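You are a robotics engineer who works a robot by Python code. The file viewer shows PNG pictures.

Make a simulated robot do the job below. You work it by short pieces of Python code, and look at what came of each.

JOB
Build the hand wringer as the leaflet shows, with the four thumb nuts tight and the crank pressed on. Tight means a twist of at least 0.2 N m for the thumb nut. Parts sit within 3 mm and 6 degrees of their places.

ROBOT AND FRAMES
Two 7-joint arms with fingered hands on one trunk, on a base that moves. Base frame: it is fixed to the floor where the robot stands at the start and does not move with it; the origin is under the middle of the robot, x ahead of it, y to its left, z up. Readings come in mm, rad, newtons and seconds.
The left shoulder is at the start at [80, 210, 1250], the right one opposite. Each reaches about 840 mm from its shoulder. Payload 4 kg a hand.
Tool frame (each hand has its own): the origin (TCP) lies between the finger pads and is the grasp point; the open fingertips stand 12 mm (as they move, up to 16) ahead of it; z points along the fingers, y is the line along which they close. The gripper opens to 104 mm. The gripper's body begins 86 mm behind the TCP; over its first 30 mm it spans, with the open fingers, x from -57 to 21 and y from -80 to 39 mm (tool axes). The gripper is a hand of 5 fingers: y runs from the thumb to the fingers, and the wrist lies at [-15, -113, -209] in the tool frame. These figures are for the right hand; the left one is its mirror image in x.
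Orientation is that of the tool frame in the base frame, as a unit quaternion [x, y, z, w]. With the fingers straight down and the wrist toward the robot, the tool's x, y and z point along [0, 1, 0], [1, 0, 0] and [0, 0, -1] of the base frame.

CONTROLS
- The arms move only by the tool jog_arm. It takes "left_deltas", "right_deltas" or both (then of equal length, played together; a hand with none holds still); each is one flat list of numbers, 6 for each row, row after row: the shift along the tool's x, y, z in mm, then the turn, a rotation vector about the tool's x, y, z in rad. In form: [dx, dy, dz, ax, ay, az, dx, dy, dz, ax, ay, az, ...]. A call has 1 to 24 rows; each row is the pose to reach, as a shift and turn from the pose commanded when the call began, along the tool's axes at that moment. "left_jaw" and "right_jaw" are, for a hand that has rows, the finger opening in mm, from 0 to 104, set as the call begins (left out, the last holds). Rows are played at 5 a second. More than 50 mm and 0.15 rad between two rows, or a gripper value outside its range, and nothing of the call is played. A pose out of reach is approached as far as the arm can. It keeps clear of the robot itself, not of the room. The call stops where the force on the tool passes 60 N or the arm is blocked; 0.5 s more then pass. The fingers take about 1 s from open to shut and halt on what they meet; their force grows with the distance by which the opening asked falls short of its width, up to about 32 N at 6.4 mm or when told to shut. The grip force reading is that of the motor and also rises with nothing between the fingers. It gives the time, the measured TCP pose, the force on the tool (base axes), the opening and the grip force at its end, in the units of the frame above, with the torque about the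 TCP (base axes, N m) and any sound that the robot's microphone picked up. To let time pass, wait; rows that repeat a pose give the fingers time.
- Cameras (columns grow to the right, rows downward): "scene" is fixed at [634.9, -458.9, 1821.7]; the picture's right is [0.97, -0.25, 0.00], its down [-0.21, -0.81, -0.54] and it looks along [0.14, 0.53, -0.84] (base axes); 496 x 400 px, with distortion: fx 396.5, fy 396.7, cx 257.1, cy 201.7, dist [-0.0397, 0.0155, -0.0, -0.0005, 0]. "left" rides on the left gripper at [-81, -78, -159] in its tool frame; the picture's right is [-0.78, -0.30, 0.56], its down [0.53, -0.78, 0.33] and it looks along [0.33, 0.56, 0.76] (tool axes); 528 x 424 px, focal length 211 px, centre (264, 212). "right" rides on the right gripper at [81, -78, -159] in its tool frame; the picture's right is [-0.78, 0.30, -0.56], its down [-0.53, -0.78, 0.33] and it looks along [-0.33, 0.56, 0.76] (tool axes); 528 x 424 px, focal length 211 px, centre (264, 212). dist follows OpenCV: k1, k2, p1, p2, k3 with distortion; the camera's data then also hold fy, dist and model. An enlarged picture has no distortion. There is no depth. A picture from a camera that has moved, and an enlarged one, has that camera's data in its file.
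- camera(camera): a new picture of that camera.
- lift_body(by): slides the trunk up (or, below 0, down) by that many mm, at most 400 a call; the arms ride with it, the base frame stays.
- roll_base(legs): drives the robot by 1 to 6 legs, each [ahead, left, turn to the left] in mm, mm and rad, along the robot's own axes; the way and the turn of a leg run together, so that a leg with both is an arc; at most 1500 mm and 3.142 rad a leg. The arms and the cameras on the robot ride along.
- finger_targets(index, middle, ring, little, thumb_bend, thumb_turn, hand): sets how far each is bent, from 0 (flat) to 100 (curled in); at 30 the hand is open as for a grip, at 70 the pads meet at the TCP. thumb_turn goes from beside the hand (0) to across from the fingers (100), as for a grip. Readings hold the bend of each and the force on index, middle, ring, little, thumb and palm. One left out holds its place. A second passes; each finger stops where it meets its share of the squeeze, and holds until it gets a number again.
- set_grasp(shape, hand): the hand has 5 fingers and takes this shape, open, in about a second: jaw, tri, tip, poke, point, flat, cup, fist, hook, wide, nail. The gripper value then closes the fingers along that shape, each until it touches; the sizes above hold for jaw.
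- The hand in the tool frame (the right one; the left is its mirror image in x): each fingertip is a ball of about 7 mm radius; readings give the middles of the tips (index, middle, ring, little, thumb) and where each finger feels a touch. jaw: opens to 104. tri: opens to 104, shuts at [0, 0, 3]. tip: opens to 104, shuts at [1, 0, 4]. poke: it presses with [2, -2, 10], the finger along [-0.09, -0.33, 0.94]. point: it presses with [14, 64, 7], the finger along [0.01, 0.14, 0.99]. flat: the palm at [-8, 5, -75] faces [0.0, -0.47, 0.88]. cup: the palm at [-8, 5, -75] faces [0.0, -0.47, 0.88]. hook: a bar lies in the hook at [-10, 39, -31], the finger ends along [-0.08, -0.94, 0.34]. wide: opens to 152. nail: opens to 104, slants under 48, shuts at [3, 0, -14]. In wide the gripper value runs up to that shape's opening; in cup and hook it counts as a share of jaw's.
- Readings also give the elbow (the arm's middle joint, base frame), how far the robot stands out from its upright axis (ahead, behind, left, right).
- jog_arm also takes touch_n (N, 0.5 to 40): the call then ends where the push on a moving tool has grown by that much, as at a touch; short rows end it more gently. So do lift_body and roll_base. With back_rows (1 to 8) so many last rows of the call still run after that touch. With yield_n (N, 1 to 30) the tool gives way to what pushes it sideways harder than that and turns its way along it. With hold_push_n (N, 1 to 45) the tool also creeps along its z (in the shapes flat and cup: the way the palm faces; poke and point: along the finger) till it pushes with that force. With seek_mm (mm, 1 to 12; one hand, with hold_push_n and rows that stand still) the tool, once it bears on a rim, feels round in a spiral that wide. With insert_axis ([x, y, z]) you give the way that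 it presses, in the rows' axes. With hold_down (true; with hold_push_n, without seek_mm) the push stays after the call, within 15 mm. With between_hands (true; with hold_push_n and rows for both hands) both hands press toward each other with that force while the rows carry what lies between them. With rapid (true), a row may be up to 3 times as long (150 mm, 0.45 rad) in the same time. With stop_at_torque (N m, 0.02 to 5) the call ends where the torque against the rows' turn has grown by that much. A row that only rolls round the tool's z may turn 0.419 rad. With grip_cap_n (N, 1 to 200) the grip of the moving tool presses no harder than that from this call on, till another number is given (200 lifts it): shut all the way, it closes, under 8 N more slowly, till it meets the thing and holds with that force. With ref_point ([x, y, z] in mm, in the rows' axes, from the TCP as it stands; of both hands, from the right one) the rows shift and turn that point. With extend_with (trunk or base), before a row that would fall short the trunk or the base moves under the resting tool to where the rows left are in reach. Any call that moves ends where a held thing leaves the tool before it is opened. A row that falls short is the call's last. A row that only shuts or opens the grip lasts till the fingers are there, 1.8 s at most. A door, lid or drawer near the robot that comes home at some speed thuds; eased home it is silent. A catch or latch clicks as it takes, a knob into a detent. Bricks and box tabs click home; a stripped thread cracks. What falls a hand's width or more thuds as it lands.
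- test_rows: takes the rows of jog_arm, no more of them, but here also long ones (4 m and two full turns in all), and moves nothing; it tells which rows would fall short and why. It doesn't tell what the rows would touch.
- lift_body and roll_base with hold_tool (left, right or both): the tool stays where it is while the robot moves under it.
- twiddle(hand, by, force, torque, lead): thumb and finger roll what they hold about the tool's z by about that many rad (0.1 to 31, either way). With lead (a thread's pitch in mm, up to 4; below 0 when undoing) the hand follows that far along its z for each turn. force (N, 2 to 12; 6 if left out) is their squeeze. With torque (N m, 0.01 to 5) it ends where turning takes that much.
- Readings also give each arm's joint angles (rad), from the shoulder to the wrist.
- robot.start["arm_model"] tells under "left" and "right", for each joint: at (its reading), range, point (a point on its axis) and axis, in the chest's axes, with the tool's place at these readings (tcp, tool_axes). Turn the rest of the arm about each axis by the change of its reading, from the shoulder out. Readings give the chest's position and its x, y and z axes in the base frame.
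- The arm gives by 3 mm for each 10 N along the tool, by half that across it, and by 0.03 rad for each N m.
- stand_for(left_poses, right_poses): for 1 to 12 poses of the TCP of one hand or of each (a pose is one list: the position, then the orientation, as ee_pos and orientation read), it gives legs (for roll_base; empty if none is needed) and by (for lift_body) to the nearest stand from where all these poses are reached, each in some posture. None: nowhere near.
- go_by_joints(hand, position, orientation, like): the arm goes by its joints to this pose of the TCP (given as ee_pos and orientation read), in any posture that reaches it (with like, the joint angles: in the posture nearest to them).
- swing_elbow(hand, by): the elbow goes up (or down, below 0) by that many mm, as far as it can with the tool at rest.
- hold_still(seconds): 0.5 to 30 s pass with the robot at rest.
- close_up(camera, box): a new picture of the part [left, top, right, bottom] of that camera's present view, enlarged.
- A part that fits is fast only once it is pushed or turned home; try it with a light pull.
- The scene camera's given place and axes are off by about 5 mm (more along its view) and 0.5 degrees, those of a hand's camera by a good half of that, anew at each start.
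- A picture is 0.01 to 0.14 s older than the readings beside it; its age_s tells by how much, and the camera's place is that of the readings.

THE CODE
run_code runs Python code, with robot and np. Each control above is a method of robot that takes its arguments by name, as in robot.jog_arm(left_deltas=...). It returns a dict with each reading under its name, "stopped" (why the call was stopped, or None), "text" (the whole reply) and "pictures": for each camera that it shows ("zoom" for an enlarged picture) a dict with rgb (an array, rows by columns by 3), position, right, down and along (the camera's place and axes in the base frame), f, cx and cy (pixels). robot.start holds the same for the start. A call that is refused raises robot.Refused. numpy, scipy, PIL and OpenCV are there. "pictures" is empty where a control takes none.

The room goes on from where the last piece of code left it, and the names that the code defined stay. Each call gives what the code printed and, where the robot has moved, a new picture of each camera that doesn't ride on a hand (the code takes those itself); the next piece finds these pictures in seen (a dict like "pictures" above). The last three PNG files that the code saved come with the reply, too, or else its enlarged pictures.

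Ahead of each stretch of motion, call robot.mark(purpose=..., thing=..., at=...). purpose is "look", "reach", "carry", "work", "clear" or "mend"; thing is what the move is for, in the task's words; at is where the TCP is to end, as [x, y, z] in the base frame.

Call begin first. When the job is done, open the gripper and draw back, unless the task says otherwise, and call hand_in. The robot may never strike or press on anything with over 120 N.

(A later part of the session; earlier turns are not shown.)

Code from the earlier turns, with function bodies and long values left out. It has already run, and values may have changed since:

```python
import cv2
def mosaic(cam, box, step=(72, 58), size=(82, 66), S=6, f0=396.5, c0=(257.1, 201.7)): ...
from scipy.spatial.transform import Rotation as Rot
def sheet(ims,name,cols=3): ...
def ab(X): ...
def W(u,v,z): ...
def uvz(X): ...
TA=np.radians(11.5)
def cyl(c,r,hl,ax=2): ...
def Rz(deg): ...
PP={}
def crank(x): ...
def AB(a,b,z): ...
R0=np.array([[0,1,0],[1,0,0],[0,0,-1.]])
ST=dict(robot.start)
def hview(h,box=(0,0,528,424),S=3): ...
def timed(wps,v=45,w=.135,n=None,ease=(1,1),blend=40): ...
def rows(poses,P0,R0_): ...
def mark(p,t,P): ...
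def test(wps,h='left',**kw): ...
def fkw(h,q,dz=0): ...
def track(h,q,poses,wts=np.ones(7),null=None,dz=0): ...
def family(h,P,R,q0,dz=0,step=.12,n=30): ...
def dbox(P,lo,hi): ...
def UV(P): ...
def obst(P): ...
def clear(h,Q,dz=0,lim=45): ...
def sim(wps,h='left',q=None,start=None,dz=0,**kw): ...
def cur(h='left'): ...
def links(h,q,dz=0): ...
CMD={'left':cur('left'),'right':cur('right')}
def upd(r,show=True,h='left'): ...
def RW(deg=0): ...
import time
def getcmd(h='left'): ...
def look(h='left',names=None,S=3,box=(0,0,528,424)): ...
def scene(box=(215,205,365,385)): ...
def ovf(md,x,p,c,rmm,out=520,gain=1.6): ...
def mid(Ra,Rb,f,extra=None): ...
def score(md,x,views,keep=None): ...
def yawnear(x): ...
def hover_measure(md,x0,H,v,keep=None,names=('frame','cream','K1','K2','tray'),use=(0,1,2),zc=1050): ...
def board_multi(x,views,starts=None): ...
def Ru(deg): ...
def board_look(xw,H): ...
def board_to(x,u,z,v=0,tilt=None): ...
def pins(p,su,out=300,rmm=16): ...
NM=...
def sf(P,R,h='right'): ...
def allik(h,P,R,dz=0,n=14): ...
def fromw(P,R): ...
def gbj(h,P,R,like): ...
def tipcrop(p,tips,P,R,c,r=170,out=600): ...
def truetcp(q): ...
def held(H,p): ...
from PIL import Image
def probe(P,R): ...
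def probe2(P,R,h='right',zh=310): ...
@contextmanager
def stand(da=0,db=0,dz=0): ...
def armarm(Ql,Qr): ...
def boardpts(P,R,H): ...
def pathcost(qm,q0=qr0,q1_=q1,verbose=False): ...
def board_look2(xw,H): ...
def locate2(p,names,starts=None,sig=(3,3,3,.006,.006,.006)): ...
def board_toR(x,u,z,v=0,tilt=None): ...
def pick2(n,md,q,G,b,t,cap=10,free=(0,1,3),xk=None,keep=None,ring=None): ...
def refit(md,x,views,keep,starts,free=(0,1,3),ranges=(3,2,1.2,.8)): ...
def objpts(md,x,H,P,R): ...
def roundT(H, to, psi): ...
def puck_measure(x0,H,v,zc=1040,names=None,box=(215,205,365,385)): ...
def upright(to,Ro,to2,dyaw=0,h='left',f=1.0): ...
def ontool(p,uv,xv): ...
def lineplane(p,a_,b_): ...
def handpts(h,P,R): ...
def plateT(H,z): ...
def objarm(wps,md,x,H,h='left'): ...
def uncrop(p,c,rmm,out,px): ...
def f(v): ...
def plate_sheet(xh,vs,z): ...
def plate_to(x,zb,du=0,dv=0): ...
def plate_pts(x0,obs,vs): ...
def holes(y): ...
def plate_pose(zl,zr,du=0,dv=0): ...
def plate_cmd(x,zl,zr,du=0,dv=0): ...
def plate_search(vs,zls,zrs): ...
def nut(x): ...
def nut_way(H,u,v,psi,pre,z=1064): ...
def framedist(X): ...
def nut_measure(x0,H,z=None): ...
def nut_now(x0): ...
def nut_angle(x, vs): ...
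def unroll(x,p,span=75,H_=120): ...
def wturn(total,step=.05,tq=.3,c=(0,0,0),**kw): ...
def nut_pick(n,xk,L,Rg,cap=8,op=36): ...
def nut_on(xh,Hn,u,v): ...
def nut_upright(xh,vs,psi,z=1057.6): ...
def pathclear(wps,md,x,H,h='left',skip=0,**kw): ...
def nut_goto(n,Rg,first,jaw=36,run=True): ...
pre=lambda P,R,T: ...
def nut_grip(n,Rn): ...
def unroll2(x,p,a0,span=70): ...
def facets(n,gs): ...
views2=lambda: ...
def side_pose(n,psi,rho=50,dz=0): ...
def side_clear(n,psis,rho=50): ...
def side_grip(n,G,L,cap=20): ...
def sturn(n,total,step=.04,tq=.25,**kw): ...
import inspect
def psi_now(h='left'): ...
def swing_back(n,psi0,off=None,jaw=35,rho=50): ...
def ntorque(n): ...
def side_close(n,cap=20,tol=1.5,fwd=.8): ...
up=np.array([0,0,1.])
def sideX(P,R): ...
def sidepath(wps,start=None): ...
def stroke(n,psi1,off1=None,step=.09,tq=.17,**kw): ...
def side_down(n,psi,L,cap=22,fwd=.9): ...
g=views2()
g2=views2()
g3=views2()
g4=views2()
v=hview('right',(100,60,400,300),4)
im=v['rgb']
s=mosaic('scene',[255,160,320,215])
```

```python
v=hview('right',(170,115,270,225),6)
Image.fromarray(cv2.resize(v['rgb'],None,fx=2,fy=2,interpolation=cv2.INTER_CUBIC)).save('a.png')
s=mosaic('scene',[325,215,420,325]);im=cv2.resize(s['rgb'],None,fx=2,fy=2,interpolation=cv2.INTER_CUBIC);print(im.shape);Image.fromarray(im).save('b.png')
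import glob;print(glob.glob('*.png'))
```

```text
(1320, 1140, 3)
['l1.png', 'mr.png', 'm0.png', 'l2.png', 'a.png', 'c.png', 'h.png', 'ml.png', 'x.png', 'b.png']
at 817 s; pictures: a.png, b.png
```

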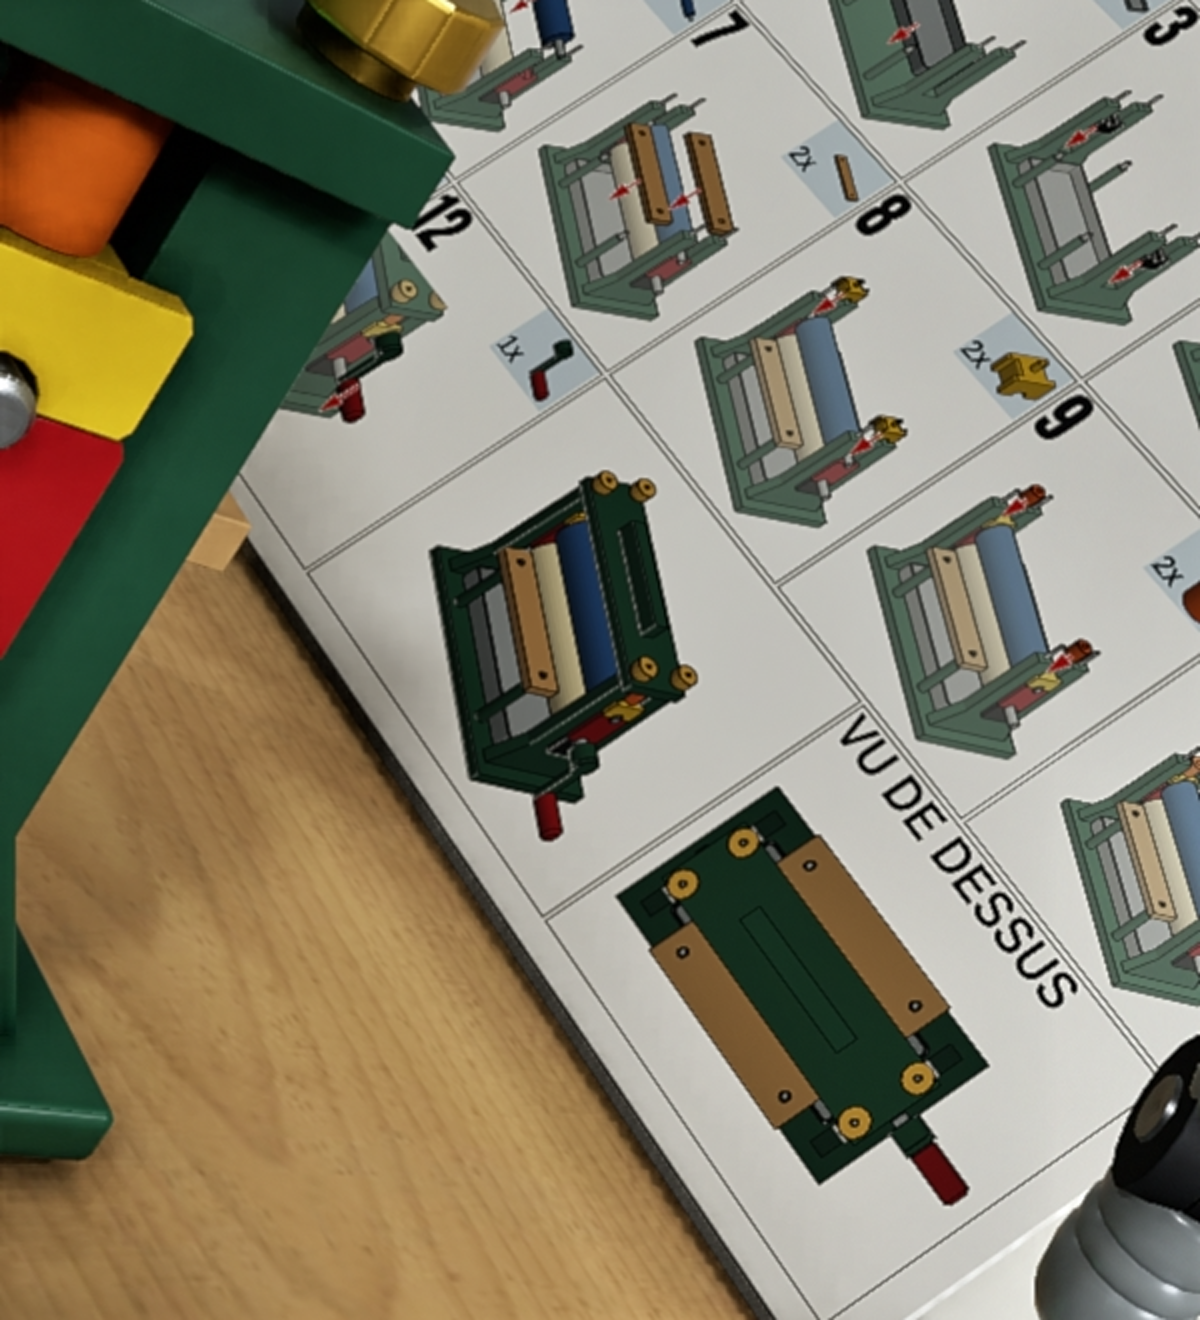

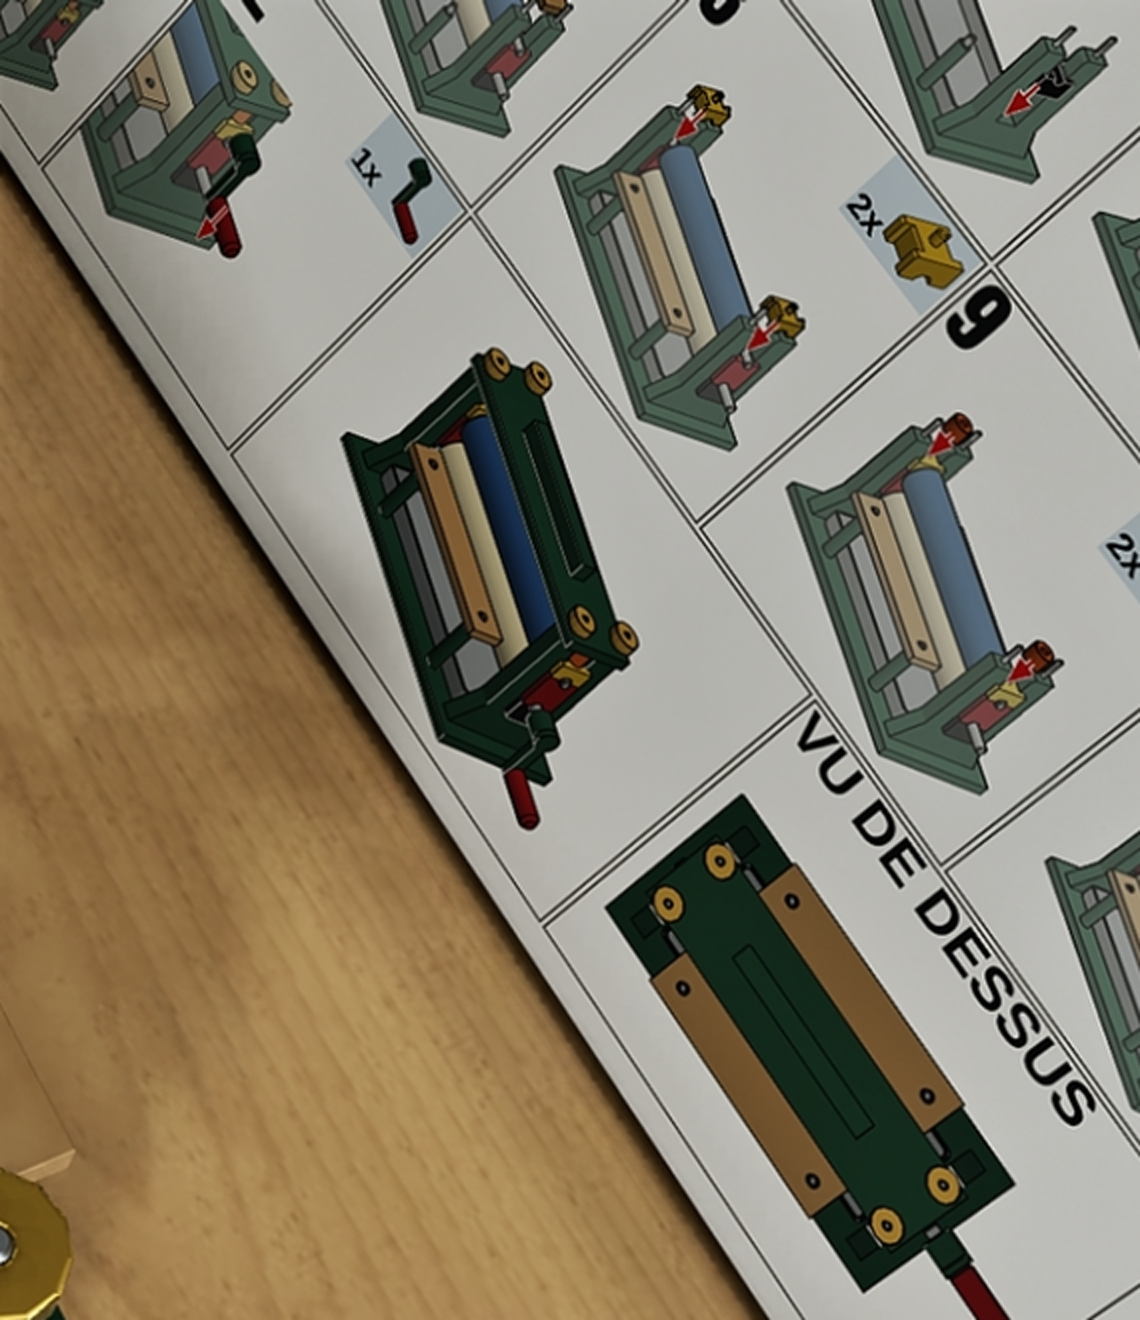

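```python
im=cv2.resize(v['rgb'],None,fx=2,fy=2,interpolation=cv2.INTER_CUBIC)
src=np.float32([(778,787),(617,893),(821,1183),(989,1066)]);k=4
dst=np.float32([((160-vv)*k,(90-uu)*k) for uu,vv in ((74,150),(-74,150),(-74,-150),(74,-150))])
w=cv2.warpPerspective(im,cv2.getPerspectiveTransform(src,dst),(400*k,180*k),flags=cv2.INTER_CUBIC)
w=np.ascontiguousarray((255*(w/255.)**(1/1.5)).astype(np.uint8))
for vv in range(-230,-120,10): cv2.line(w,((160-vv)*k,0),((160-vv)*k,250),(255,0,255),1);cv2.putText(w,str(-vv),((160-vv)*k-12,270+(vv//10%2)*14),0,.45,(255,0,255))
Image.fromarray(w).save('a.png')
```

```text
at 817 s; pictures: a.png
```

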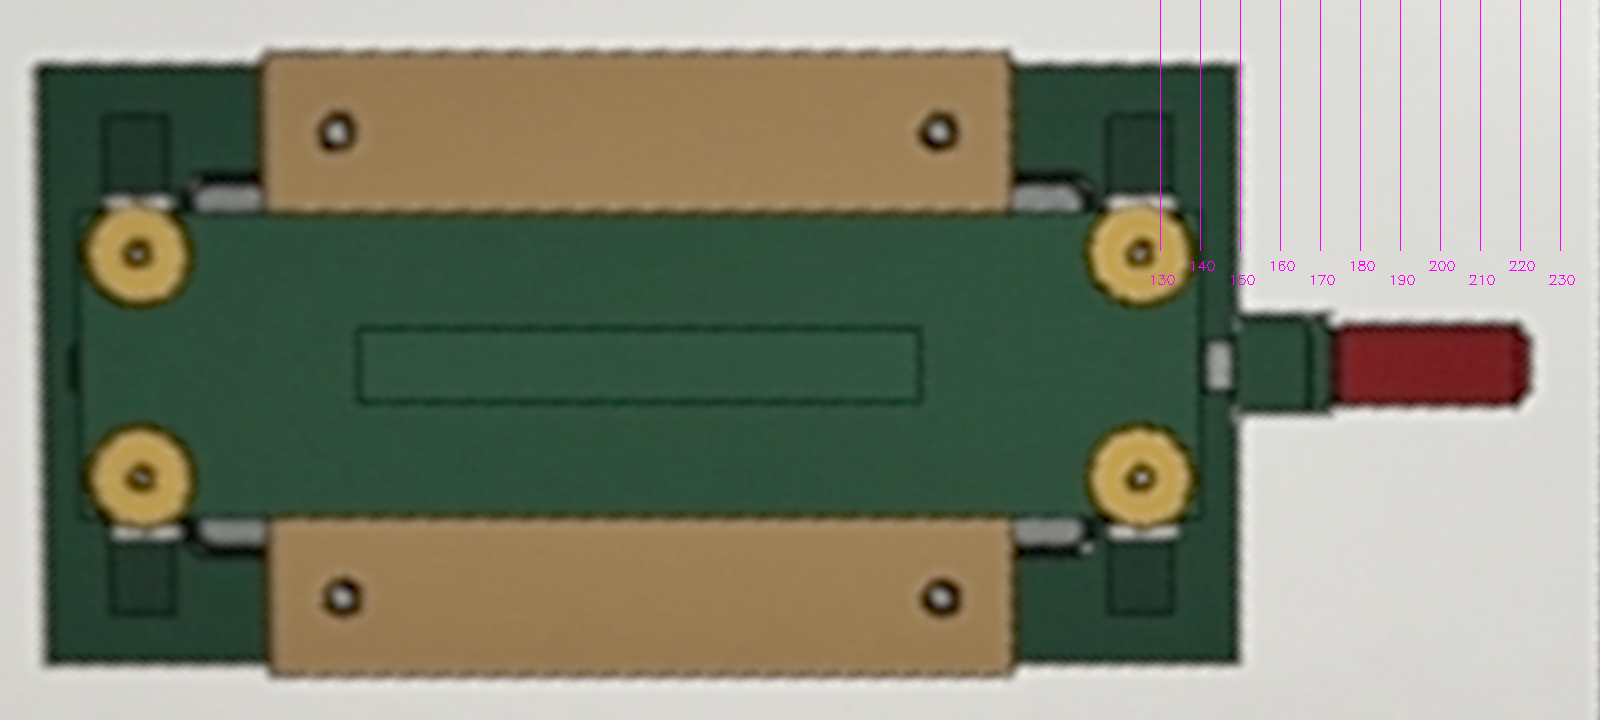

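```python
_obst0=obst if '_obst0' not in globals() else _obst0
def obst(P):
    o=_obst0(P);U=UV(P)
    o['frame']=np.minimum(o['frame'],np.minimum(dbox(U,(-41,-141,0),(41,141,1042)),dbox(U,(-9,-70,0),(9,70,1061))))
    A=ab(P);o['table']=np.minimum(dbox(A,(603,-505,0),(1160,340,869)),dbox(A,(615,-70,0),(1070,335,880)))
    return o
xc=PP['crank'];_,Rc0,tc0=crank(xc)
RWm=RW();uu_,vv_=RWm[:,0],RWm[:,1]
RcF=np.c_[[0,0,-1.],uu_,-vv_];tcF=W(0,-148.5,940.5)
def cgrip(beta,rho,pitch=0,zc=15):
    Rt=Rz(beta)@R0@Rot.from_euler('YX',[rho,-pitch],degrees=True).as_matrix()
    return np.array([0,0,zc])-Rt@[0,0,3.7],Rt
def cpose(g,tc,Rc_): return tc+Rc_@g[0],Rc_@g[1]
def tipX(h):
    m=-1 if h=='left' else 1
    return np.array([[0,24,4],[2*m,33,-10],[4*m,41,-33],[0,-25,3],[0,-37,-19],[0,-44,-40],[0,-50,-58],[-9*m,1,-34],[-9*m,-1.5,-58],[-25*m,-4,-66],[-37*m,-5,-71],[-11*m,26,-40],[-27*m,22,-47],[-42*m,18,-55],[-26*m,-3,-41],[-41*m,-2,-52],[-10*m,0,-75],[-48*m,10,-85],[15*m,30,-80]],float)
def handle_gap(h,g):
    X=tipX(h)@g[1].T+g[0];return (np.hypot(np.hypot(X[:,0]-53.5,X[:,1]),np.maximum(X[:,2]-75,0))-10.3-9).min()
def bestposture(h,P,R,n=5):
    best=(-999,None,None)
    for q,el,mg in allik(h,P,R,n=n):
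        for qq,e,m_ in family(h,P,R,q,step=.25,n=7):
            if m_<.12 or np.linalg.norm(fkw(h,qq)[0]-P)>2: continue
            c=min(d.min()-rad for ln,(X,rad) in links(h,qq).items() for d in obst(X).values())
            s=min(c,60)+30*min(m_,.5)
            if s>best[0]: best=(s,qq,(round(c),round(m_,2),np.round(e)))
    return best
t0=time.time();res=[]
for h in('right','left'):
  m=-1 if h=='left' else 1
  sh=fkw(h,ST[h+'_joint angles'])[2][1]
  for beta in(58,75,90,120,-58,-90,-120):
    for rr in(0,15,30,45,60):
      rho=-rr*np.sign(beta)
      for pit in(-20,0,20):
        g=cgrip(beta,rho,pit)
        if handle_gap(h,g)<4: continue
        row=[]
        for tc,Rc_ in((tc0,Rc0),(tcF,RcF)):
            P,R=cpose(g,tc,Rc_);wr=P+R@[-15*m,-113,-209];cam=P+R@[81*m,-78,-159];hb=P+R@[-15*m,-45,-118]
            c=min(min(d.min() for d in obst(np.array([wr,(wr+hb)/2])).values())-52,min(d.min() for d in obst(cam[None]).values())-28,min(d.min() for d in obst(tipX(h)@R.T+P).values())-5)
            row+=[round(c),round(np.linalg.norm(wr-sh))]
        if min(row[0],row[2])>=2: res.append((h,beta,rho,pit,*row))
for r_ in res:
    if max(r_[5],r_[7])<640 : print(r_)
print(len(res),time.time()-t0)
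```

```text
0 0.6429007053375244
at 817 s; pictures: none, as the robot has not moved
```

```python
def terms(h,beta,rho,pit):
    m=-1 if h=='left' else 1;sh=fkw(h,ST[h+'_joint angles'])[2][1];g=cgrip(beta,rho,pit);row=[round(handle_gap(h,g))]
    for tc,Rc_ in((tc0,Rc0),(tcF,RcF)):
        P,R=cpose(g,tc,Rc_);wr=P+R@[-15*m,-113,-209];cam=P+R@[81*m,-78,-159];hb=P+R@[-15*m,-45,-118]
        f=lambda X,ks=('wall','table','frame','leaflet'):round(min(obst(X)[k].min() for k in ks))
        X=tipX(h)@R.T+P
        row.append((f(np.array([wr,(wr+hb)/2]))-52,f(cam[None])-28,f(X,('frame','leaflet'))-8,round(X[:,2].min()-876),round(np.linalg.norm(wr-sh))))
    return row
for h in('right','left'):
  for beta in(58,90,-58,-90,-120):
    for rr in(0,20,40,60):
        print(h,beta,rr,terms(h,beta,-rr*np.sign(beta),0))
print(uvz(fkw('right',ST['right_joint angles'])[2][1]),ab(fkw('right',ST['right_joint angles'])[2][1]),ab(fkw('left',ST['left_joint angles'])[2][1]))
```

```text
right 58 0 [-8, (18, 87, 73, 7, 565), (101, 157, 14, 18, 508)]
right 58 20 [10, (33, 97, 86, 7, 547), (133, 128, 14, 39, 479)]
right 58 40 [26, (54, 43, 86, 7, 553), (110, 94, 14, 52, 450)]
right 58 60 [26, (44, -18, 86, 7, 581), (80, 60, 14, 52, 422)]
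right 90 0 [-7, (63, 34, 72, 7, 608), (76, 161, 14, 16, 551)]
right 90 20 [15, (1, 31, 73, 7, 556), (107, 127, 14, 45, 491)]
right 90 40 [39, (-25, 29, 73, 7, 529), (113, 92, 14, 64, 427)]
right 90 60 [39, (-29, -7, 73, 7, 534), (78, 57, 14, 64, 365)]
right -58 0 [19, (117, 139, 61, 7, 663), (125, 102, 14, 36, 601)]
right -58 20 [26, (101, 155, 63, 7, 611), (122, 140, 14, 49, 532)]
right -58 40 [26, (66, 150, 64, 7, 584), (95, 171, 14, 52, 463)]
right -58 60 [26, (18, 122, 64, -2, 591), (62, 148, 7, 52, 403)]
right -90 0 [35, (118, 140, 71, 7, 715), (100, 93, 14, 50, 653)]
right -90 20 [39, (102, 156, 73, 7, 681), (127, 120, 14, 64, 603)]
right -90 40 [39, (67, 151, 72, 7, 669), (95, 148, 14, 64, 555)]
right -90 60 [39, (18, 124, 72, -2, 683), (61, 150, 7, 64, 515)]
right -120 0 [27, (119, 84, 84, 7, 748), (81, 89, 14, 40, 686)]
right -120 20 [27, (103, 142, 84, 7, 740), (94, 110, 14, 52, 663)]
right -120 40 [28, (68, 152, 84, 7, 749), (105, 124, 14, 52, 641)]
right -120 60 [28, (20, 126, 84, -2, 776), (86, 136, 7, 53, 622)]
left 58 0 [19, (19, 91, 85, 7, 498), (120, 90, 14, 36, 810)]
left 58 20 [26, (41, 63, 86, 7, 453), (122, 132, 14, 49, 784)]
left 58 40 [26, (66, 69, 86, 7, 442), (95, 168, 14, 52, 745)]
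left 58 60 [26, (18, 96, 86, -2, 467), (62, 148, 7, 52, 696)]
left 90 0 [35, (37, 61, 72, 7, 551), (92, 83, 14, 50, 829)]
left 90 20 [39, (-14, 98, 73, 7, 505), (122, 110, 14, 64, 781)]
left 90 40 [39, (-29, 50, 73, 7, 488), (95, 141, 14, 64, 721)]
left 90 60 [39, (-22, 32, 73, -2, 507), (61, 150, 7, 64, 653)]
left -58 0 [-8, (118, 133, 63, 7, 504), (108, 157, 14, 18, 902)]
left -58 20 [10, (112, 97, 64, 7, 455), (133, 128, 14, 39, 852)]
left -58 40 [26, (86, 43, 64, 7, 436), (110, 94, 14, 52, 789)]
left -58 60 [26, (44, -18, 64, 7, 452), (80, 60, 14, 52, 719)]
left -90 0 [-7, (119, 136, 71, 7, 558), (85, 161, 14, 16, 934)]
left -90 20 [15, (112, 97, 73, 7, 500), (114, 127, 14, 45, 896)]
left -90 40 [39, (87, 44, 72, 7, 469), (113, 92, 14, 64, 846)]
left -90 60 [39, (45, -18, 72, 7, 474), (78, 57, 14, 64, 789)]
left -120 0 [6, (118, 137, 73, 7, 603), (74, 132, 14, 28, 950)]
left -120 20 [18, (113, 99, 84, 7, 556), (87, 142, 14, 47, 931)]
left -120 40 [28, (88, 45, 84, 7, 533), (99, 117, 14, 52, 901)]
left -120 60 [28, (46, -16, 84, 7, 541), (99, 95, 14, 53, 861)]
[-325.74 -113.44 1360.98] [ 395.51 -387.93 1360.98] [ 396.54   32.07 1363.06]
at 817 s; pictures: none, as the robot has not moved
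```

```python
def obst(P):
    o=_obst0(P);U=UV(P)
    o['frame']=np.minimum(o['frame'],np.minimum(dbox(U,(-41,-141,0),(41,141,1042)),dbox(U,(-9,-70,0),(9,70,1061))))
    A=ab(P);o['table']=np.minimum(dbox(A,(603,-505,0),(1160,340,869)),dbox(A,(615,-70,0),(1070,335,890)))
    return o
t0=time.time()
for beta,rr,pit in [(58,20,0),(58,30,0),(58,40,0),(58,30,-15),(58,30,15),(65,30,-20),(75,20,-20),(90,15,-20),(-58,30,0),(-58,45,0),(-58,30,-20),(-58,45,-20)]:
    g=cgrip(beta,-rr*np.sign(beta),pit);print(beta,rr,pit,terms('right',beta,-rr*np.sign(beta),pit))
    for tc,Rc_ in((tc0,Rc0),(tcF,RcF)):
        s,q,info=bestposture('right',*cpose(g,tc,Rc_));print('    ',None if q is None else np.round(q,2),info)
print(time.time()-t0)
```

```text
58 20 0 [10, (33, 87, 86, 7, 547), (133, 128, 14, 39, 479)]
     [-1.13  1.03  1.67  0.73  2.31  0.43  1.99] (33, np.float64(0.55), array([ 489., -145., 1210.]))
     [ 1.43  0.38 -0.89  1.17  1.27 -1.58  0.11] (119, np.float64(0.43), array([ 394., -488., 1077.]))
58 30 0 [22, (43, 62, 86, 7, 547), (123, 113, 14, 49, 464)]
     [-1.21  1.02  1.71  0.73 -1.14 -0.26 -0.93] (43, np.float64(0.66), array([ 469., -141., 1206.]))
     [ 1.43  0.43 -0.98  1.25  1.2  -1.56  0.13] (110, np.float64(0.44), array([ 395., -502., 1083.]))
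58 40 0 [26, (54, 33, 86, 7, 553), (110, 94, 14, 52, 450)]
     [-1.14  0.71  0.81  0.68 -1.21 -0.45 -0.11] (33, np.float64(0.65), array([ 460., -212., 1126.]))
     [ 1.41  1.21 -2.09  1.32  2.17 -0.82  0.1 ] (94, np.float64(0.46), array([ 423., -671., 1262.]))
58 30 -15 [16, (101, 75, 90, 2, 585), (136, 118, 9, 38, 522)]
     [-1.01  1.12  1.83  0.35 -2.27 -0.56 -0.03] (75, np.float64(0.31), array([ 525., -146., 1237.]))
     [ 1.29  0.82 -1.45  0.91  1.81 -1.47  0.05] (118, np.float64(0.54), array([ 436., -601., 1153.]))
58 30 15 [29, (-15, 39, 81, 2, 528), (103, 97, 9, 55, 410)]
     [-1.25  0.93  1.77  0.87  0.29 -0.36 -2.3 ] (-16, np.float64(0.62), array([ 454., -151., 1185.]))
     [ 1.26  0.11 -0.5   1.51  0.87 -1.55  0.05] (92, np.float64(0.45), array([ 392., -405., 1061.]))
65 30 -20 [20, (106, 77, 89, 0, 591), (137, 119, 7, 38, 531)]
     [-0.96  1.12  1.77  0.26 -2.22 -0.63 -0.14] (77, np.float64(0.22), array([ 536., -154., 1235.]))
     [ 1.25  0.82 -1.43  0.85  1.85 -1.5  -0.09] (119, np.float64(0.51), array([ 445., -599., 1153.]))
75 20 -20 [12, (89, 103, 84, -1, 588), (128, 139, 7, 33, 543)]
     [-0.58  1.19 -2.03  0.3   1.56 -0.67 -0.25] (69, np.float64(0.27), array([ 641., -248., 1258.]))
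     [ 1.29  0.77 -1.44  0.76  2.03 -1.5  -0.33] (111, np.float64(0.51), array([ 433., -590., 1142.]))
90 15 -20 [13, (82, 92, 78, -1, 593), (118, 149, 6, 37, 553)]
     [-0.56  1.19 -2.    0.22  1.93 -0.7  -0.83] (65, np.float64(0.19), array([ 644., -253., 1257.]))
     [ 1.3   0.8  -1.63  0.68 -0.77  1.48  2.46] (102, np.float64(0.53), array([ 433., -600., 1151.]))
-58 30 0 [26, (76, 145, 63, 7, 594), (109, 157, 14, 51, 497)]
     [-1.02  0.99  1.16  0.19 -2.03 -1.02  2.54] (63, np.float64(0.16), array([ 510., -168., 1190.]))
     [ 1.2   1.17 -1.97  1.06 -0.98  1.46 -0.84] (95, np.float64(0.54), array([ 478., -655., 1250.]))
-58 45 0 [26, (45, 135, 64, 7, 583), (87, 167, 14, 52, 446)]
     [-0.76  1.03 -2.16  0.37 -2.41  1.11  0.03] (35, np.float64(0.33), array([ 599., -219., 1218.]))
     [ 1.36  1.01 -1.73  1.33 -1.47  1.49 -0.42] (72, np.float64(0.51), array([ 429., -641., 1203.]))
-58 30 -20 [22, (45, 132, 54, 0, 551), (122, 150, 7, 43, 477)]
     [-1.13  1.17  2.05  0.69  0.95  0.43 -1.25] (45, np.float64(0.51), array([ 500., -127., 1253.]))
     [ 1.43  1.13 -2.09  1.18 -0.78  1.22 -1.  ] (107, np.float64(0.43), array([ 415., -663., 1240.]))
-58 45 -20 [21, (16, 93, 55, 2, 537), (94, 167, 8, 45, 416)]
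     [-1.28  0.97  1.85  0.8   1.13  0.19 -1.02] (17, np.float64(0.58), array([ 449., -141., 1198.]))
     [ 0.01  1.29  2.23  1.48  1.93  1.66 -1.99] (79, np.float64(0.34), array([ 687., -376., 1290.]))
12.596660137176514
at 817 s; pictures: none, as the robot has not moved
```

```python
def ori2(psi,roll,pitch): return Rz(np.degrees(TA)+psi)@R0@Rot.from_euler('YX',[roll,-pitch],degrees=True).as_matrix()
RBr=ori2(-3.6,-65,17);print(RW().T@RBr@[.09,-.33,.94])
PBr=W(0,139.5,962)-RBr@[-2,-2,10]
WAIT=(AB(625,45,1010),ori2(-3.6,-55,25))
P,R=CMD['left']
lw=[(P+up*1,R,1),(P+up*32,R,15),(AB(660,-230,1120),mid(R,WAIT[1],.35),80),(AB(630,-40,1085),mid(R,WAIT[1],.8),60),WAIT]
Q=sim(lw);print(len(Q));print(np.round(Q[::3],2),np.round(Q[-1],2));o=sidepath(lw)
Q2=sim([(PBr+30*vv_,RBr,15),(PBr,RBr)],q=Q[-1],start=WAIT);print(np.round(Q2[-1],2))
test(lw)
g=cgrip(80,-20,-8);print(terms('right',80,-20,-8));Gp=cpose(g,tc0,Rc0)
for q,el,mg in allik('right',*Gp,n=8):
    print(np.round(q,2))
    for qq,e,m_ in family('right',*Gp,q,step=.3,n=8):
        c=min(d.min()-rad for ln,(X,rad) in links('right',qq).items() for d in obst(X).values())
        if m_>0: print('    ',np.round(qq,2),np.round(e),round(m_,2),round(c),armarm([Q[-1]],[qq]))
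    break
```

```text
[-0.04 -0.86 -0.5 ]
  left clear: {} mg 0.48(j4,row 13) end 0.53 el [ 212.   -5. 1129.]
24
[[-0.52  0.47 -0.29  1.47  0.92 -1.2  -1.94]
 [-0.43  0.3  -0.2   1.71  1.   -1.23 -1.78]
 [-0.31  0.04 -0.07  1.93  1.17 -1.23 -1.64]
 [-0.18 -0.21  0.06  2.05  1.38 -1.21 -1.53]
 [-0.05 -0.41  0.17  2.09  1.56 -1.19 -1.41]
 [ 0.06 -0.56  0.29  2.09  1.69 -1.19 -1.23]
 [ 0.14 -0.65  0.4   2.05  1.74 -1.16 -0.99]
 [ 0.16 -0.63  0.53  1.91  1.72 -1.15 -0.76]] [ 0.15 -0.62  0.56  1.87  1.7  -1.14 -0.69]
{'upright': (16.2, 0.0), 'stud': (11.2, 0.0), 'plate': (2.3, 0.0), 'N2': (3.1, 0.01)}
  left clear: {} mg 0.54(j2,row 0) end 0.83 el [ 283.   33. 1085.]
[ 0.01 -0.32 -0.05  1.61  1.52 -0.59 -0.49]
24 rows: every row is in reach
[15, (36, 78, 78, 4, 559), (123, 134, 11, 40, 505)]
[-0.37  0.88 -0.97  0.62  0.65 -0.69 -0.56]
     [-0.89  0.83  0.73  0.63 -0.26 -0.77 -1.15] [ 519. -215. 1149.] 0.59 18 [43.]
     [-0.82  0.8   0.49  0.63 -0.13 -0.78 -1.06] [ 527. -233. 1139.] 0.59 13 [43.]
     [-0.74  0.77  0.24  0.63  0.   -0.79 -0.98] [ 538. -252. 1134.] 0.59 9 [43.]
     [-0.65  0.77 -0.    0.63  0.13 -0.78 -0.89] [ 550. -270. 1132.] 0.59 7 [43.]
     [-0.57  0.77 -0.25  0.63  0.25 -0.77 -0.81] [ 564. -286. 1134.] 0.59 6 [43.]
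     [-0.49  0.8  -0.49  0.63  0.38 -0.75 -0.73] [ 579. -301. 1139.] 0.59 6 [43.]
     [-0.42  0.83 -0.73  0.63  0.51 -0.73 -0.64] [ 595. -314. 1148.] 0.59 8 [43.]
     [-0.36  0.88 -0.97  0.63  0.65 -0.69 -0.56] [ 611. -324. 1162.] 0.59 11 [43.]
     [-0.32  0.94 -1.2   0.63  0.79 -0.65 -0.48] [ 628. -330. 1179.] 0.59 16 [43.]
     [-0.3   1.01 -1.43  0.63  0.95 -0.59 -0.4 ] [ 643. -332. 1199.] 0.59 21 [43.]
     [-0.3   1.08 -1.65  0.63  1.11 -0.53 -0.33] [ 655. -329. 1221.] 0.59 24 [43.]
     [-0.31  1.15 -1.87  0.63  1.28 -0.47 -0.27] [ 664. -321. 1244.] 0.59 27 [43.]
     [-0.34  1.21 -2.08  0.63  1.47 -0.4  -0.24] [ 670. -309. 1266.] 0.49 31 [43.]
     [-0.38  1.27 -2.27  0.63  1.68 -0.33 -0.24] [ 671. -294. 1285.] 0.3 34 [43.]
     [-0.42  1.31 -2.44  0.63  1.9  -0.27 -0.28] [ 669. -279. 1299.] 0.13 36 [43.]
at 817 s; pictures: scene
```

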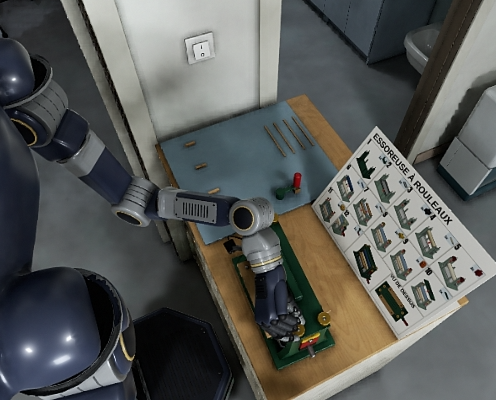

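```python
def famworst(h,P,R):
    s=allik(h,P,R,n=4)
    if not s: return None
    cs=[]
    for qq,e,m_ in family(h,P,R,s[0][0],step=.4,n=9):
        if np.linalg.norm(fkw(h,qq)[0]-P)<2: cs.append(min(d.min()-rad for ln,(X,rad) in links(h,qq).items() for d in obst(X).values()))
    return round(min(cs)),round(max(cs)),round(s[0][0][3],2)
for db,dz in((0,0),(80,0),(80,50),(150,0),(150,50)):
    with stand(0,db,dz):
        for b_,rr,pit in((80,20,-8),(80,14,-10),(78,25,-10)):
            g=cgrip(b_,-rr,pit);print(db,dz,(b_,rr,pit),round(handle_gap('right',g)),famworst('right',*cpose(g,tc0,Rc0)),famworst('right',*cpose(g,tcF-25*vv_,RcF)))
```

```text
0 0 (80, 20, -8) 15 (6, 36, np.float64(0.62)) (51, 125, np.float64(0.92))
0 0 (80, 14, -10) 7 (20, 49, np.float64(0.47)) (56, 119, np.float64(0.77))
0 0 (78, 25, -10) 20 (6, 46, np.float64(0.65)) (51, 134, np.float64(0.97))
80 0 (80, 20, -8) 15 (-3, 36, np.float64(0.91)) (78, 125, np.float64(0.51))
80 0 (80, 14, -10) 7 (6, 49, np.float64(0.81)) (104, 119, np.float64(0.22))
80 0 (78, 25, -10) 20 (-2, 46, np.float64(0.95)) (73, 134, np.float64(0.58))
80 50 (80, 20, -8) 15 (14, 36, np.float64(0.72)) None
80 50 (80, 14, -10) 7 (27, 49, np.float64(0.6)) None
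80 50 (78, 25, -10) 20 (14, 46, np.float64(0.76)) (128, 134, np.float64(0.2))
150 0 (80, 20, -8) 15 (-4, 36, np.float64(1.07)) None
150 0 (80, 14, -10) 7 (1, 49, np.float64(0.98)) None
150 0 (78, 25, -10) 20 (-1, 46, np.float64(1.12)) None
150 50 (80, 20, -8) 15 (13, 36, np.float64(0.89)) None
150 50 (80, 14, -10) 7 (23, 49, np.float64(0.8)) None
150 50 (78, 25, -10) 20 (14, 46, np.float64(0.94)) None
at 817 s; pictures: none, as the robot has not moved
```

```python
mark('reach','crank',cpose(cgrip(80,-16,-10),tc0,Rc0)[0])
r=upd(robot.set_grasp(shape='tri',hand='right'),h='right');print(ST['right_fingertips'],ST['right_bend'],ST['right_grip_width'])
CMD['right']=getcmd('right');print(CMD['right'][0],cur('right')[0])
vR=hview('right',(0,0,528,424),2);Image.fromarray(vR['rgb']).save('a.png')
```

```text
t 817.7 | ab [ 690.4 -655.8 1029. ] uvz [ -14.5 -362.2 1029. ] F [0.1, 0.3, 0.3] w 97.3 ff [0.0, 0.0, 0.1, 0.0, 0.0, 0.0] el [ 329. -614. 1180.]
[[9.0, 55.2, 4.1], [-8.7, 58.0, 4.8], [-25.6, -7.1, -53.3], [-35.9, -8.5, -58.4], [0.6, -59.2, 2.1]] [32.0, 31.0, 94.0, 94.0, 34.0, 98.0] 97.3
[ 807.65 -505.59 1029.33] [ 807.34 -504.99 1029.  ]
at 819 s; pictures: scene, a.png
```

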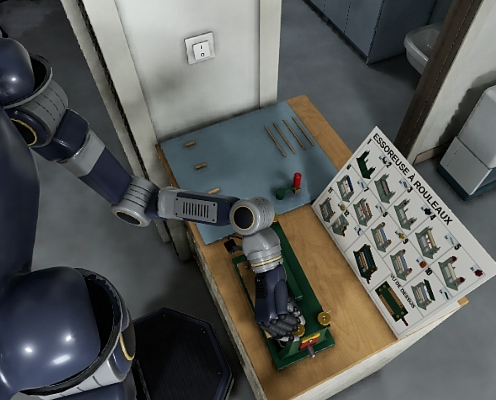

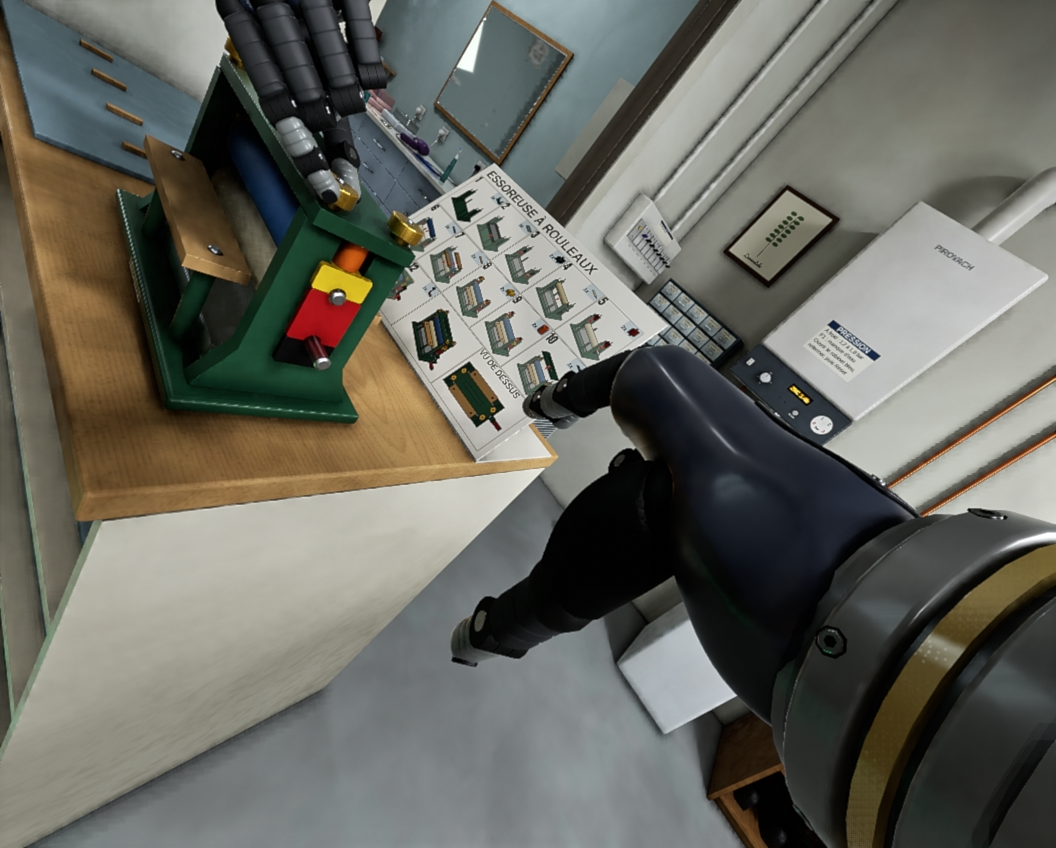

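```python
print(list(PP.keys()))
Rr=look('right',NM,6,(0,0,264,212));Sx=scene()
shaft=lambda x:([cyl((0,0,0),x[4],x[5])],RW()@Rot.from_euler('x',90,degrees=True).as_matrix(),np.array(x[:3]))
xs0=np.r_[W(0,-153,940.5),0,6,12]
sheet([ovf(shaft,xs0,p,W(0,-160,940.5),30) for p in (Rr,Sx)],'a.png')
for k in PP:
    if 'rol' in k or 'cream' in k: print(k,PP[k],uvz(PP[k][:3]))
```

```text
['crank', 'frame', 'tray', 'K1', 'K2', 'cream', 'R1', 'R2', 'blue', 'bB', 'bA', 'Y1', 'Y2', 'O1', 'O2', 'plate', 'N4', 'N3', 'N2', 'N1']
  locate right n 1707 inl 0.43   true-meas [ 1.26 -0.6  -0.15] [-0.5 -5.2  1.2]
cream [ 772.61 -143.74  940.52   98.09  215.79   21.97   34.1    56.69    5.88   -0.02] [  0.68   0.37 940.52]
at 826 s; pictures: a.png
```

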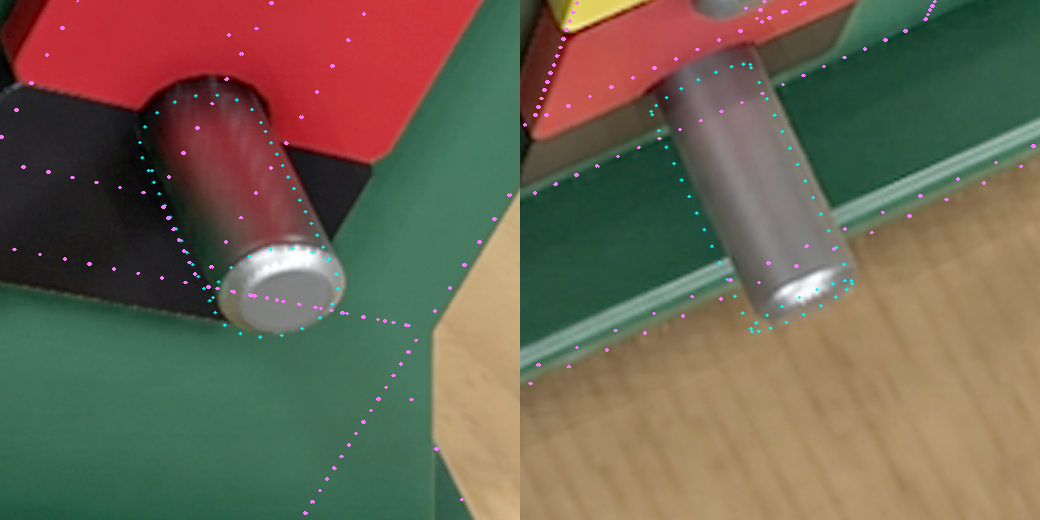

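```python
xr=PP['cream'];axS=np.array([np.cos(np.radians(xr[3])),np.sin(np.radians(xr[3])),0]);SE=xr[:3]-axS*(xr[4]/2+xr[7]);print(uvz(SE))
RcF=np.c_[[0,0,-1.],np.cross(-axS,[0,0,-1.]),-axS];tcF=SE+axS*15.7;print(uvz(tcF),RW().T@RcF)
def triX(w=42):
    y=w/2+7
    return np.array([[9,y,4],[-9,y,4],[9,y+9,-10],[-9,y+9,-10],[8,y+17,-33],[-10,y+18,-33],[0,-y,3],[0,-y-12,-19],[0,-y-19,-40],[0,-50,-58],[-26,-7,-53],[-36,-8,-58],[-27,22,-42],[-42,18,-52],[-26,-3,-38],[-40,-2,-47],[-10,0,-75],[-48,10,-85],[15,30,-80]],float)
gC=cgrip(80,-16,-10,zc=16);Gp=cpose(gC,tc0,Rc0)
X=triX()@gC[1].T+gC[0];print(np.round(X[[0,1,6,12,13,14,15,17]],1),(np.hypot(np.hypot(X[:,0]-53.5,X[:,1]),np.maximum(X[:,2]-75,0))-10.3-9).min())
HVp=(Gp[0]+AB(-14,0,42),Gp[1])
Pr,Rr_=CMD['right']
rw=[(AB(730,-560,1125),mid(Rr_,Gp[1],.3),70),(AB(810,-260,1135),mid(Rr_,Gp[1],.85),70),(AB(850,-50,1095),Gp[1],60),HVp]
WAIT=(AB(640,95,1015),ori2(-3.6,-55,25))
P,R=CMD['left']
lw=[(P+up*1,R,1),(P+up*32,R,15),(AB(680,-230,1120),mid(R,WAIT[1],.35),80),(AB(650,-10,1085),mid(R,WAIT[1],.8),60),WAIT]
pl_=[(P,R)]+timed([(P,R)]+lw,v=48,w=.145);pr_=timed([(Pr,Rr_)]+rw,v=45,w=.135);print(len(pl_),len(pr_))
lag=13;N=max(len(pl_),lag+len(pr_));PL_=pl_+[pl_[-1]]*(N-len(pl_));PR_=[(Pr,Rr_)]*lag+pr_;PR_+=[PR_[-1]]*(N-len(PR_))
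Ql=track('left',ST['left_joint angles'],PL_);Qr=track('right',ST['right_joint angles'],PR_+timed([HVp,Gp],v=10))
clear('left',Ql,lim=60);clear('right',Qr,lim=60);print(armarm(Ql,Qr),N);print(np.round(Qr[lag::2],2),np.round(Qr[-1],2))
print([round(np.linalg.norm(fkw('right',q)[0]-p[0]),1) for q,p in zip(Qr,PR_)])
print(min(min(obst(triX()@R_.T+P_)[k].min() for k in('frame','leaflet')) for P_,R_ in PR_))
test(rw+[Gp],h='right')
```

```text
[   1.26 -164.22  940.52]
[   1.2  -148.52  940.52] [[ 0.  1.  0.]
 [ 0.  0. -1.]
 [-1.  0.  0.]]
[[ -2.3  28.4   8.6]
 [ 14.7  25.4  13.5]
 [ -6.3 -26.8  21.3]
 [ 19.5  26.6  63. ]
 [ 30.5  22.4  77.3]
 [ 14.1   1.9  63.1]
 [ 25.4   2.5  75.4]
 [ 26.6  21.  111.5]] 8.904342758856764
23 21
  left clear: {'wrist/frame': (52, 0), 'cam/frame': (40, 0)} mg 0.53(j4,row 13) end 0.64 el [ 268.   -2. 1094.]
  right clear: {'fore/frame': (33, 40), 'wrist/frame': (47, 40)} mg 0.07(j1,row 14) end 0.49 el [ 652. -317. 1220.]
[110. 112. 126. 153. 182. 211. 229. 239. 253. 268. 284. 302. 310. 310. 310. 310. 309. 307. 307. 307. 307. 307. 307. 285. 251. 219. 188. 162. 138. 120. 107.
  94.  81.  76.] 34
[[ 1.78  0.93 -1.32  1.13  2.05 -1.48 -1.63]
 [ 1.79  0.99 -1.34  1.44  1.98 -1.38 -1.43]
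 [ 1.69  1.07 -1.38  1.71  1.86 -1.24 -1.19]
 [ 1.48  1.15 -1.44  1.87  1.67 -1.09 -0.92]
 [ 1.17  1.27 -1.47  1.9   1.46 -1.02 -0.6 ]
 [ 0.79  1.38 -1.49  1.8   1.32 -1.05 -0.35]
 [ 0.47  1.4  -1.51  1.63  1.22 -1.05 -0.21]
 [ 0.16  1.41 -1.52  1.37  1.19 -1.05 -0.17]
 [-0.07  1.33 -1.57  1.1   1.15 -0.94 -0.21]
 [-0.17  1.2  -1.61  0.89  1.11 -0.78 -0.25]
 [-0.24  1.14 -1.6   0.77  1.12 -0.71 -0.3 ]
 [-0.26  1.13 -1.6   0.72  1.14 -0.69 -0.33]
 [-0.3   1.1  -1.58  0.62  1.18 -0.65 -0.41]
 [-0.34  1.08 -1.55  0.54  1.22 -0.62 -0.48]] [-0.35  1.08 -1.55  0.53  1.23 -0.61 -0.49]
[np.float64(0.0), np.float64(0.0), np.float64(0.0), np.float64(0.0), np.float64(0.0), np.float64(0.0), np.float64(0.0), np.float64(0.0), np.float64(0.0), np.float64(0.0), np.float64(0.0), np.float64(0.0), np.float64(0.0), np.float64(0.0), np.float64(0.0), np.float64(0.0), np.float64(0.0), np.float64(0.0), np.float64(0.0), np.float64(0.0), np.float64(0.0), np.float64(0.0), np.float64(0.0), np.float64(0.0), np.float64(0.0), np.float64(0.0), np.float64(0.0), np.float64(0.0), np.float64(0.0), np.float64(0.0), np.float64(0.0), np.float64(0.0), np.float64(0.0), np.float64(0.0)]
66.22747591082187
22 rows: right hand would fall short: row 19, 20, 21, 22 (row 19: the arm would meet the other arm; short by 19.0 mm and 0.0 rad; the last pose is in reach with the trunk moved by -100.0 mm; with extend_with the robot looks for a place from which the rows are in reach)
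at 829 s; pictures: scene
```

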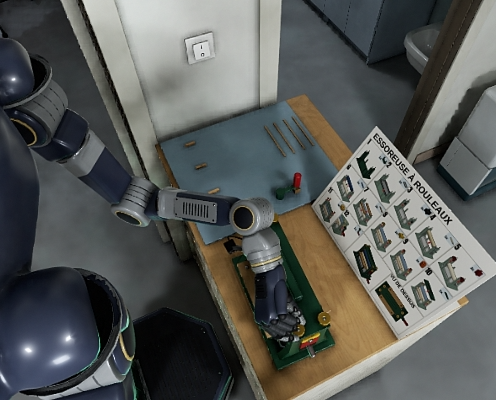

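```python
gC=cgrip(80,-16,-10,zc=17);Gp=cpose(gC,tc0,Rc0);HVp=(Gp[0]+AB(-14,0,42),Gp[1])
rw=[(AB(725,-600,1120),mid(Rr_,Gp[1],.3),70),(AB(810,-260,1135),mid(Rr_,Gp[1],.85),70),(AB(850,-50,1095),Gp[1],60),HVp]
pr_=timed([(Pr,Rr_)]+rw,v=47,w=.135);print(len(pr_))
lag=24-len(pr_);N=24;PL_=pl_+[pl_[-1]]*(N-len(pl_));PR_=[(Pr,Rr_)]*lag+pr_
Ql=track('left',ST['left_joint angles'],PL_);Qr=track('right',ST['right_joint angles'],PR_)
cl_=clear('left',Ql,lim=60);cr_=clear('right',Qr,lim=60);aa=armarm(Ql,Qr);print(aa)
a_=dict(left_deltas=rows(PL_,*CMD['left']),right_deltas=rows(PR_,*CMD['right']))
t=robot.test_rows(**a_)['text'];print([l for l in t.split('\n') if 'fingertips' not in l])
```

```text
20
  left clear: {'wrist/frame': (52, 0), 'cam/frame': (40, 0)} mg 0.53(j4,row 13) end 0.64 el [ 268.   -2. 1094.]
  right clear: {} mg 0.09(j1,row 4) end 0.74 el [ 667. -343. 1239.]
[110. 112. 126. 153. 172. 181. 178. 170. 158. 143. 129. 117. 108. 100.  95.  90.  84.  82.  90.  93.  95.  88.  82.  76.]
['every row is in reach']
at 831 s; pictures: scene
```

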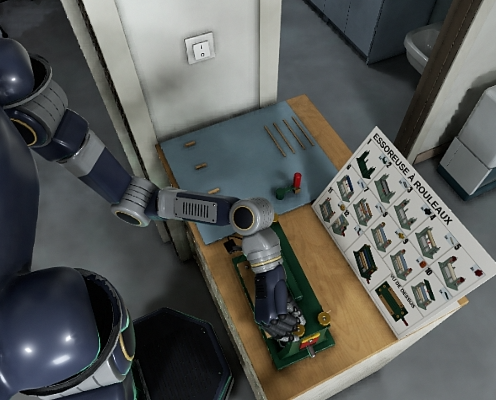

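```python
mark('reach','crank',Gp[0])
r=upd(robot.jog_arm(**a_,left_jaw=36.,right_jaw=44.),h='right')
CMD['left']=getcmd('left');CMD['right']=getcmd('right')
print(CMD['right'][0]-HVp[0],CMD['left'][0]-WAIT[0],ST['right_joint angles'],ST['left_joint angles'],ST['chest position'],ST['left_ft_force'])
vR=hview('right',(0,0,528,424),2);vL=hview('left',(0,0,528,424),2);Image.fromarray(vR['rgb']).save('a.png');Image.fromarray(vL['rgb']).save('b.png')
```

```text
t 837.8 | ab [856.  -14.9 928.4] uvz [110.3 287.8 928.4] F [-0.9, 0.8, 0.5] w 44.9 ff [0.1, 0.0, 0.0, 0.0, 0.0, 0.0] el [ 662. -344. 1238.]
[ 0.25  1.19 -0.52] [ 0.41 -0.13 -0.14] [-0.239, 1.136, -1.578, 0.764, 1.105, -0.717, -0.312] [0.187, -0.405, 0.738, 1.782, 1.581, -1.367, -0.595] [342.3, -109.7, 1364.4] [0.3, 0.3, 0.3]
at 838 s; pictures: scene, a.png, b.png
```

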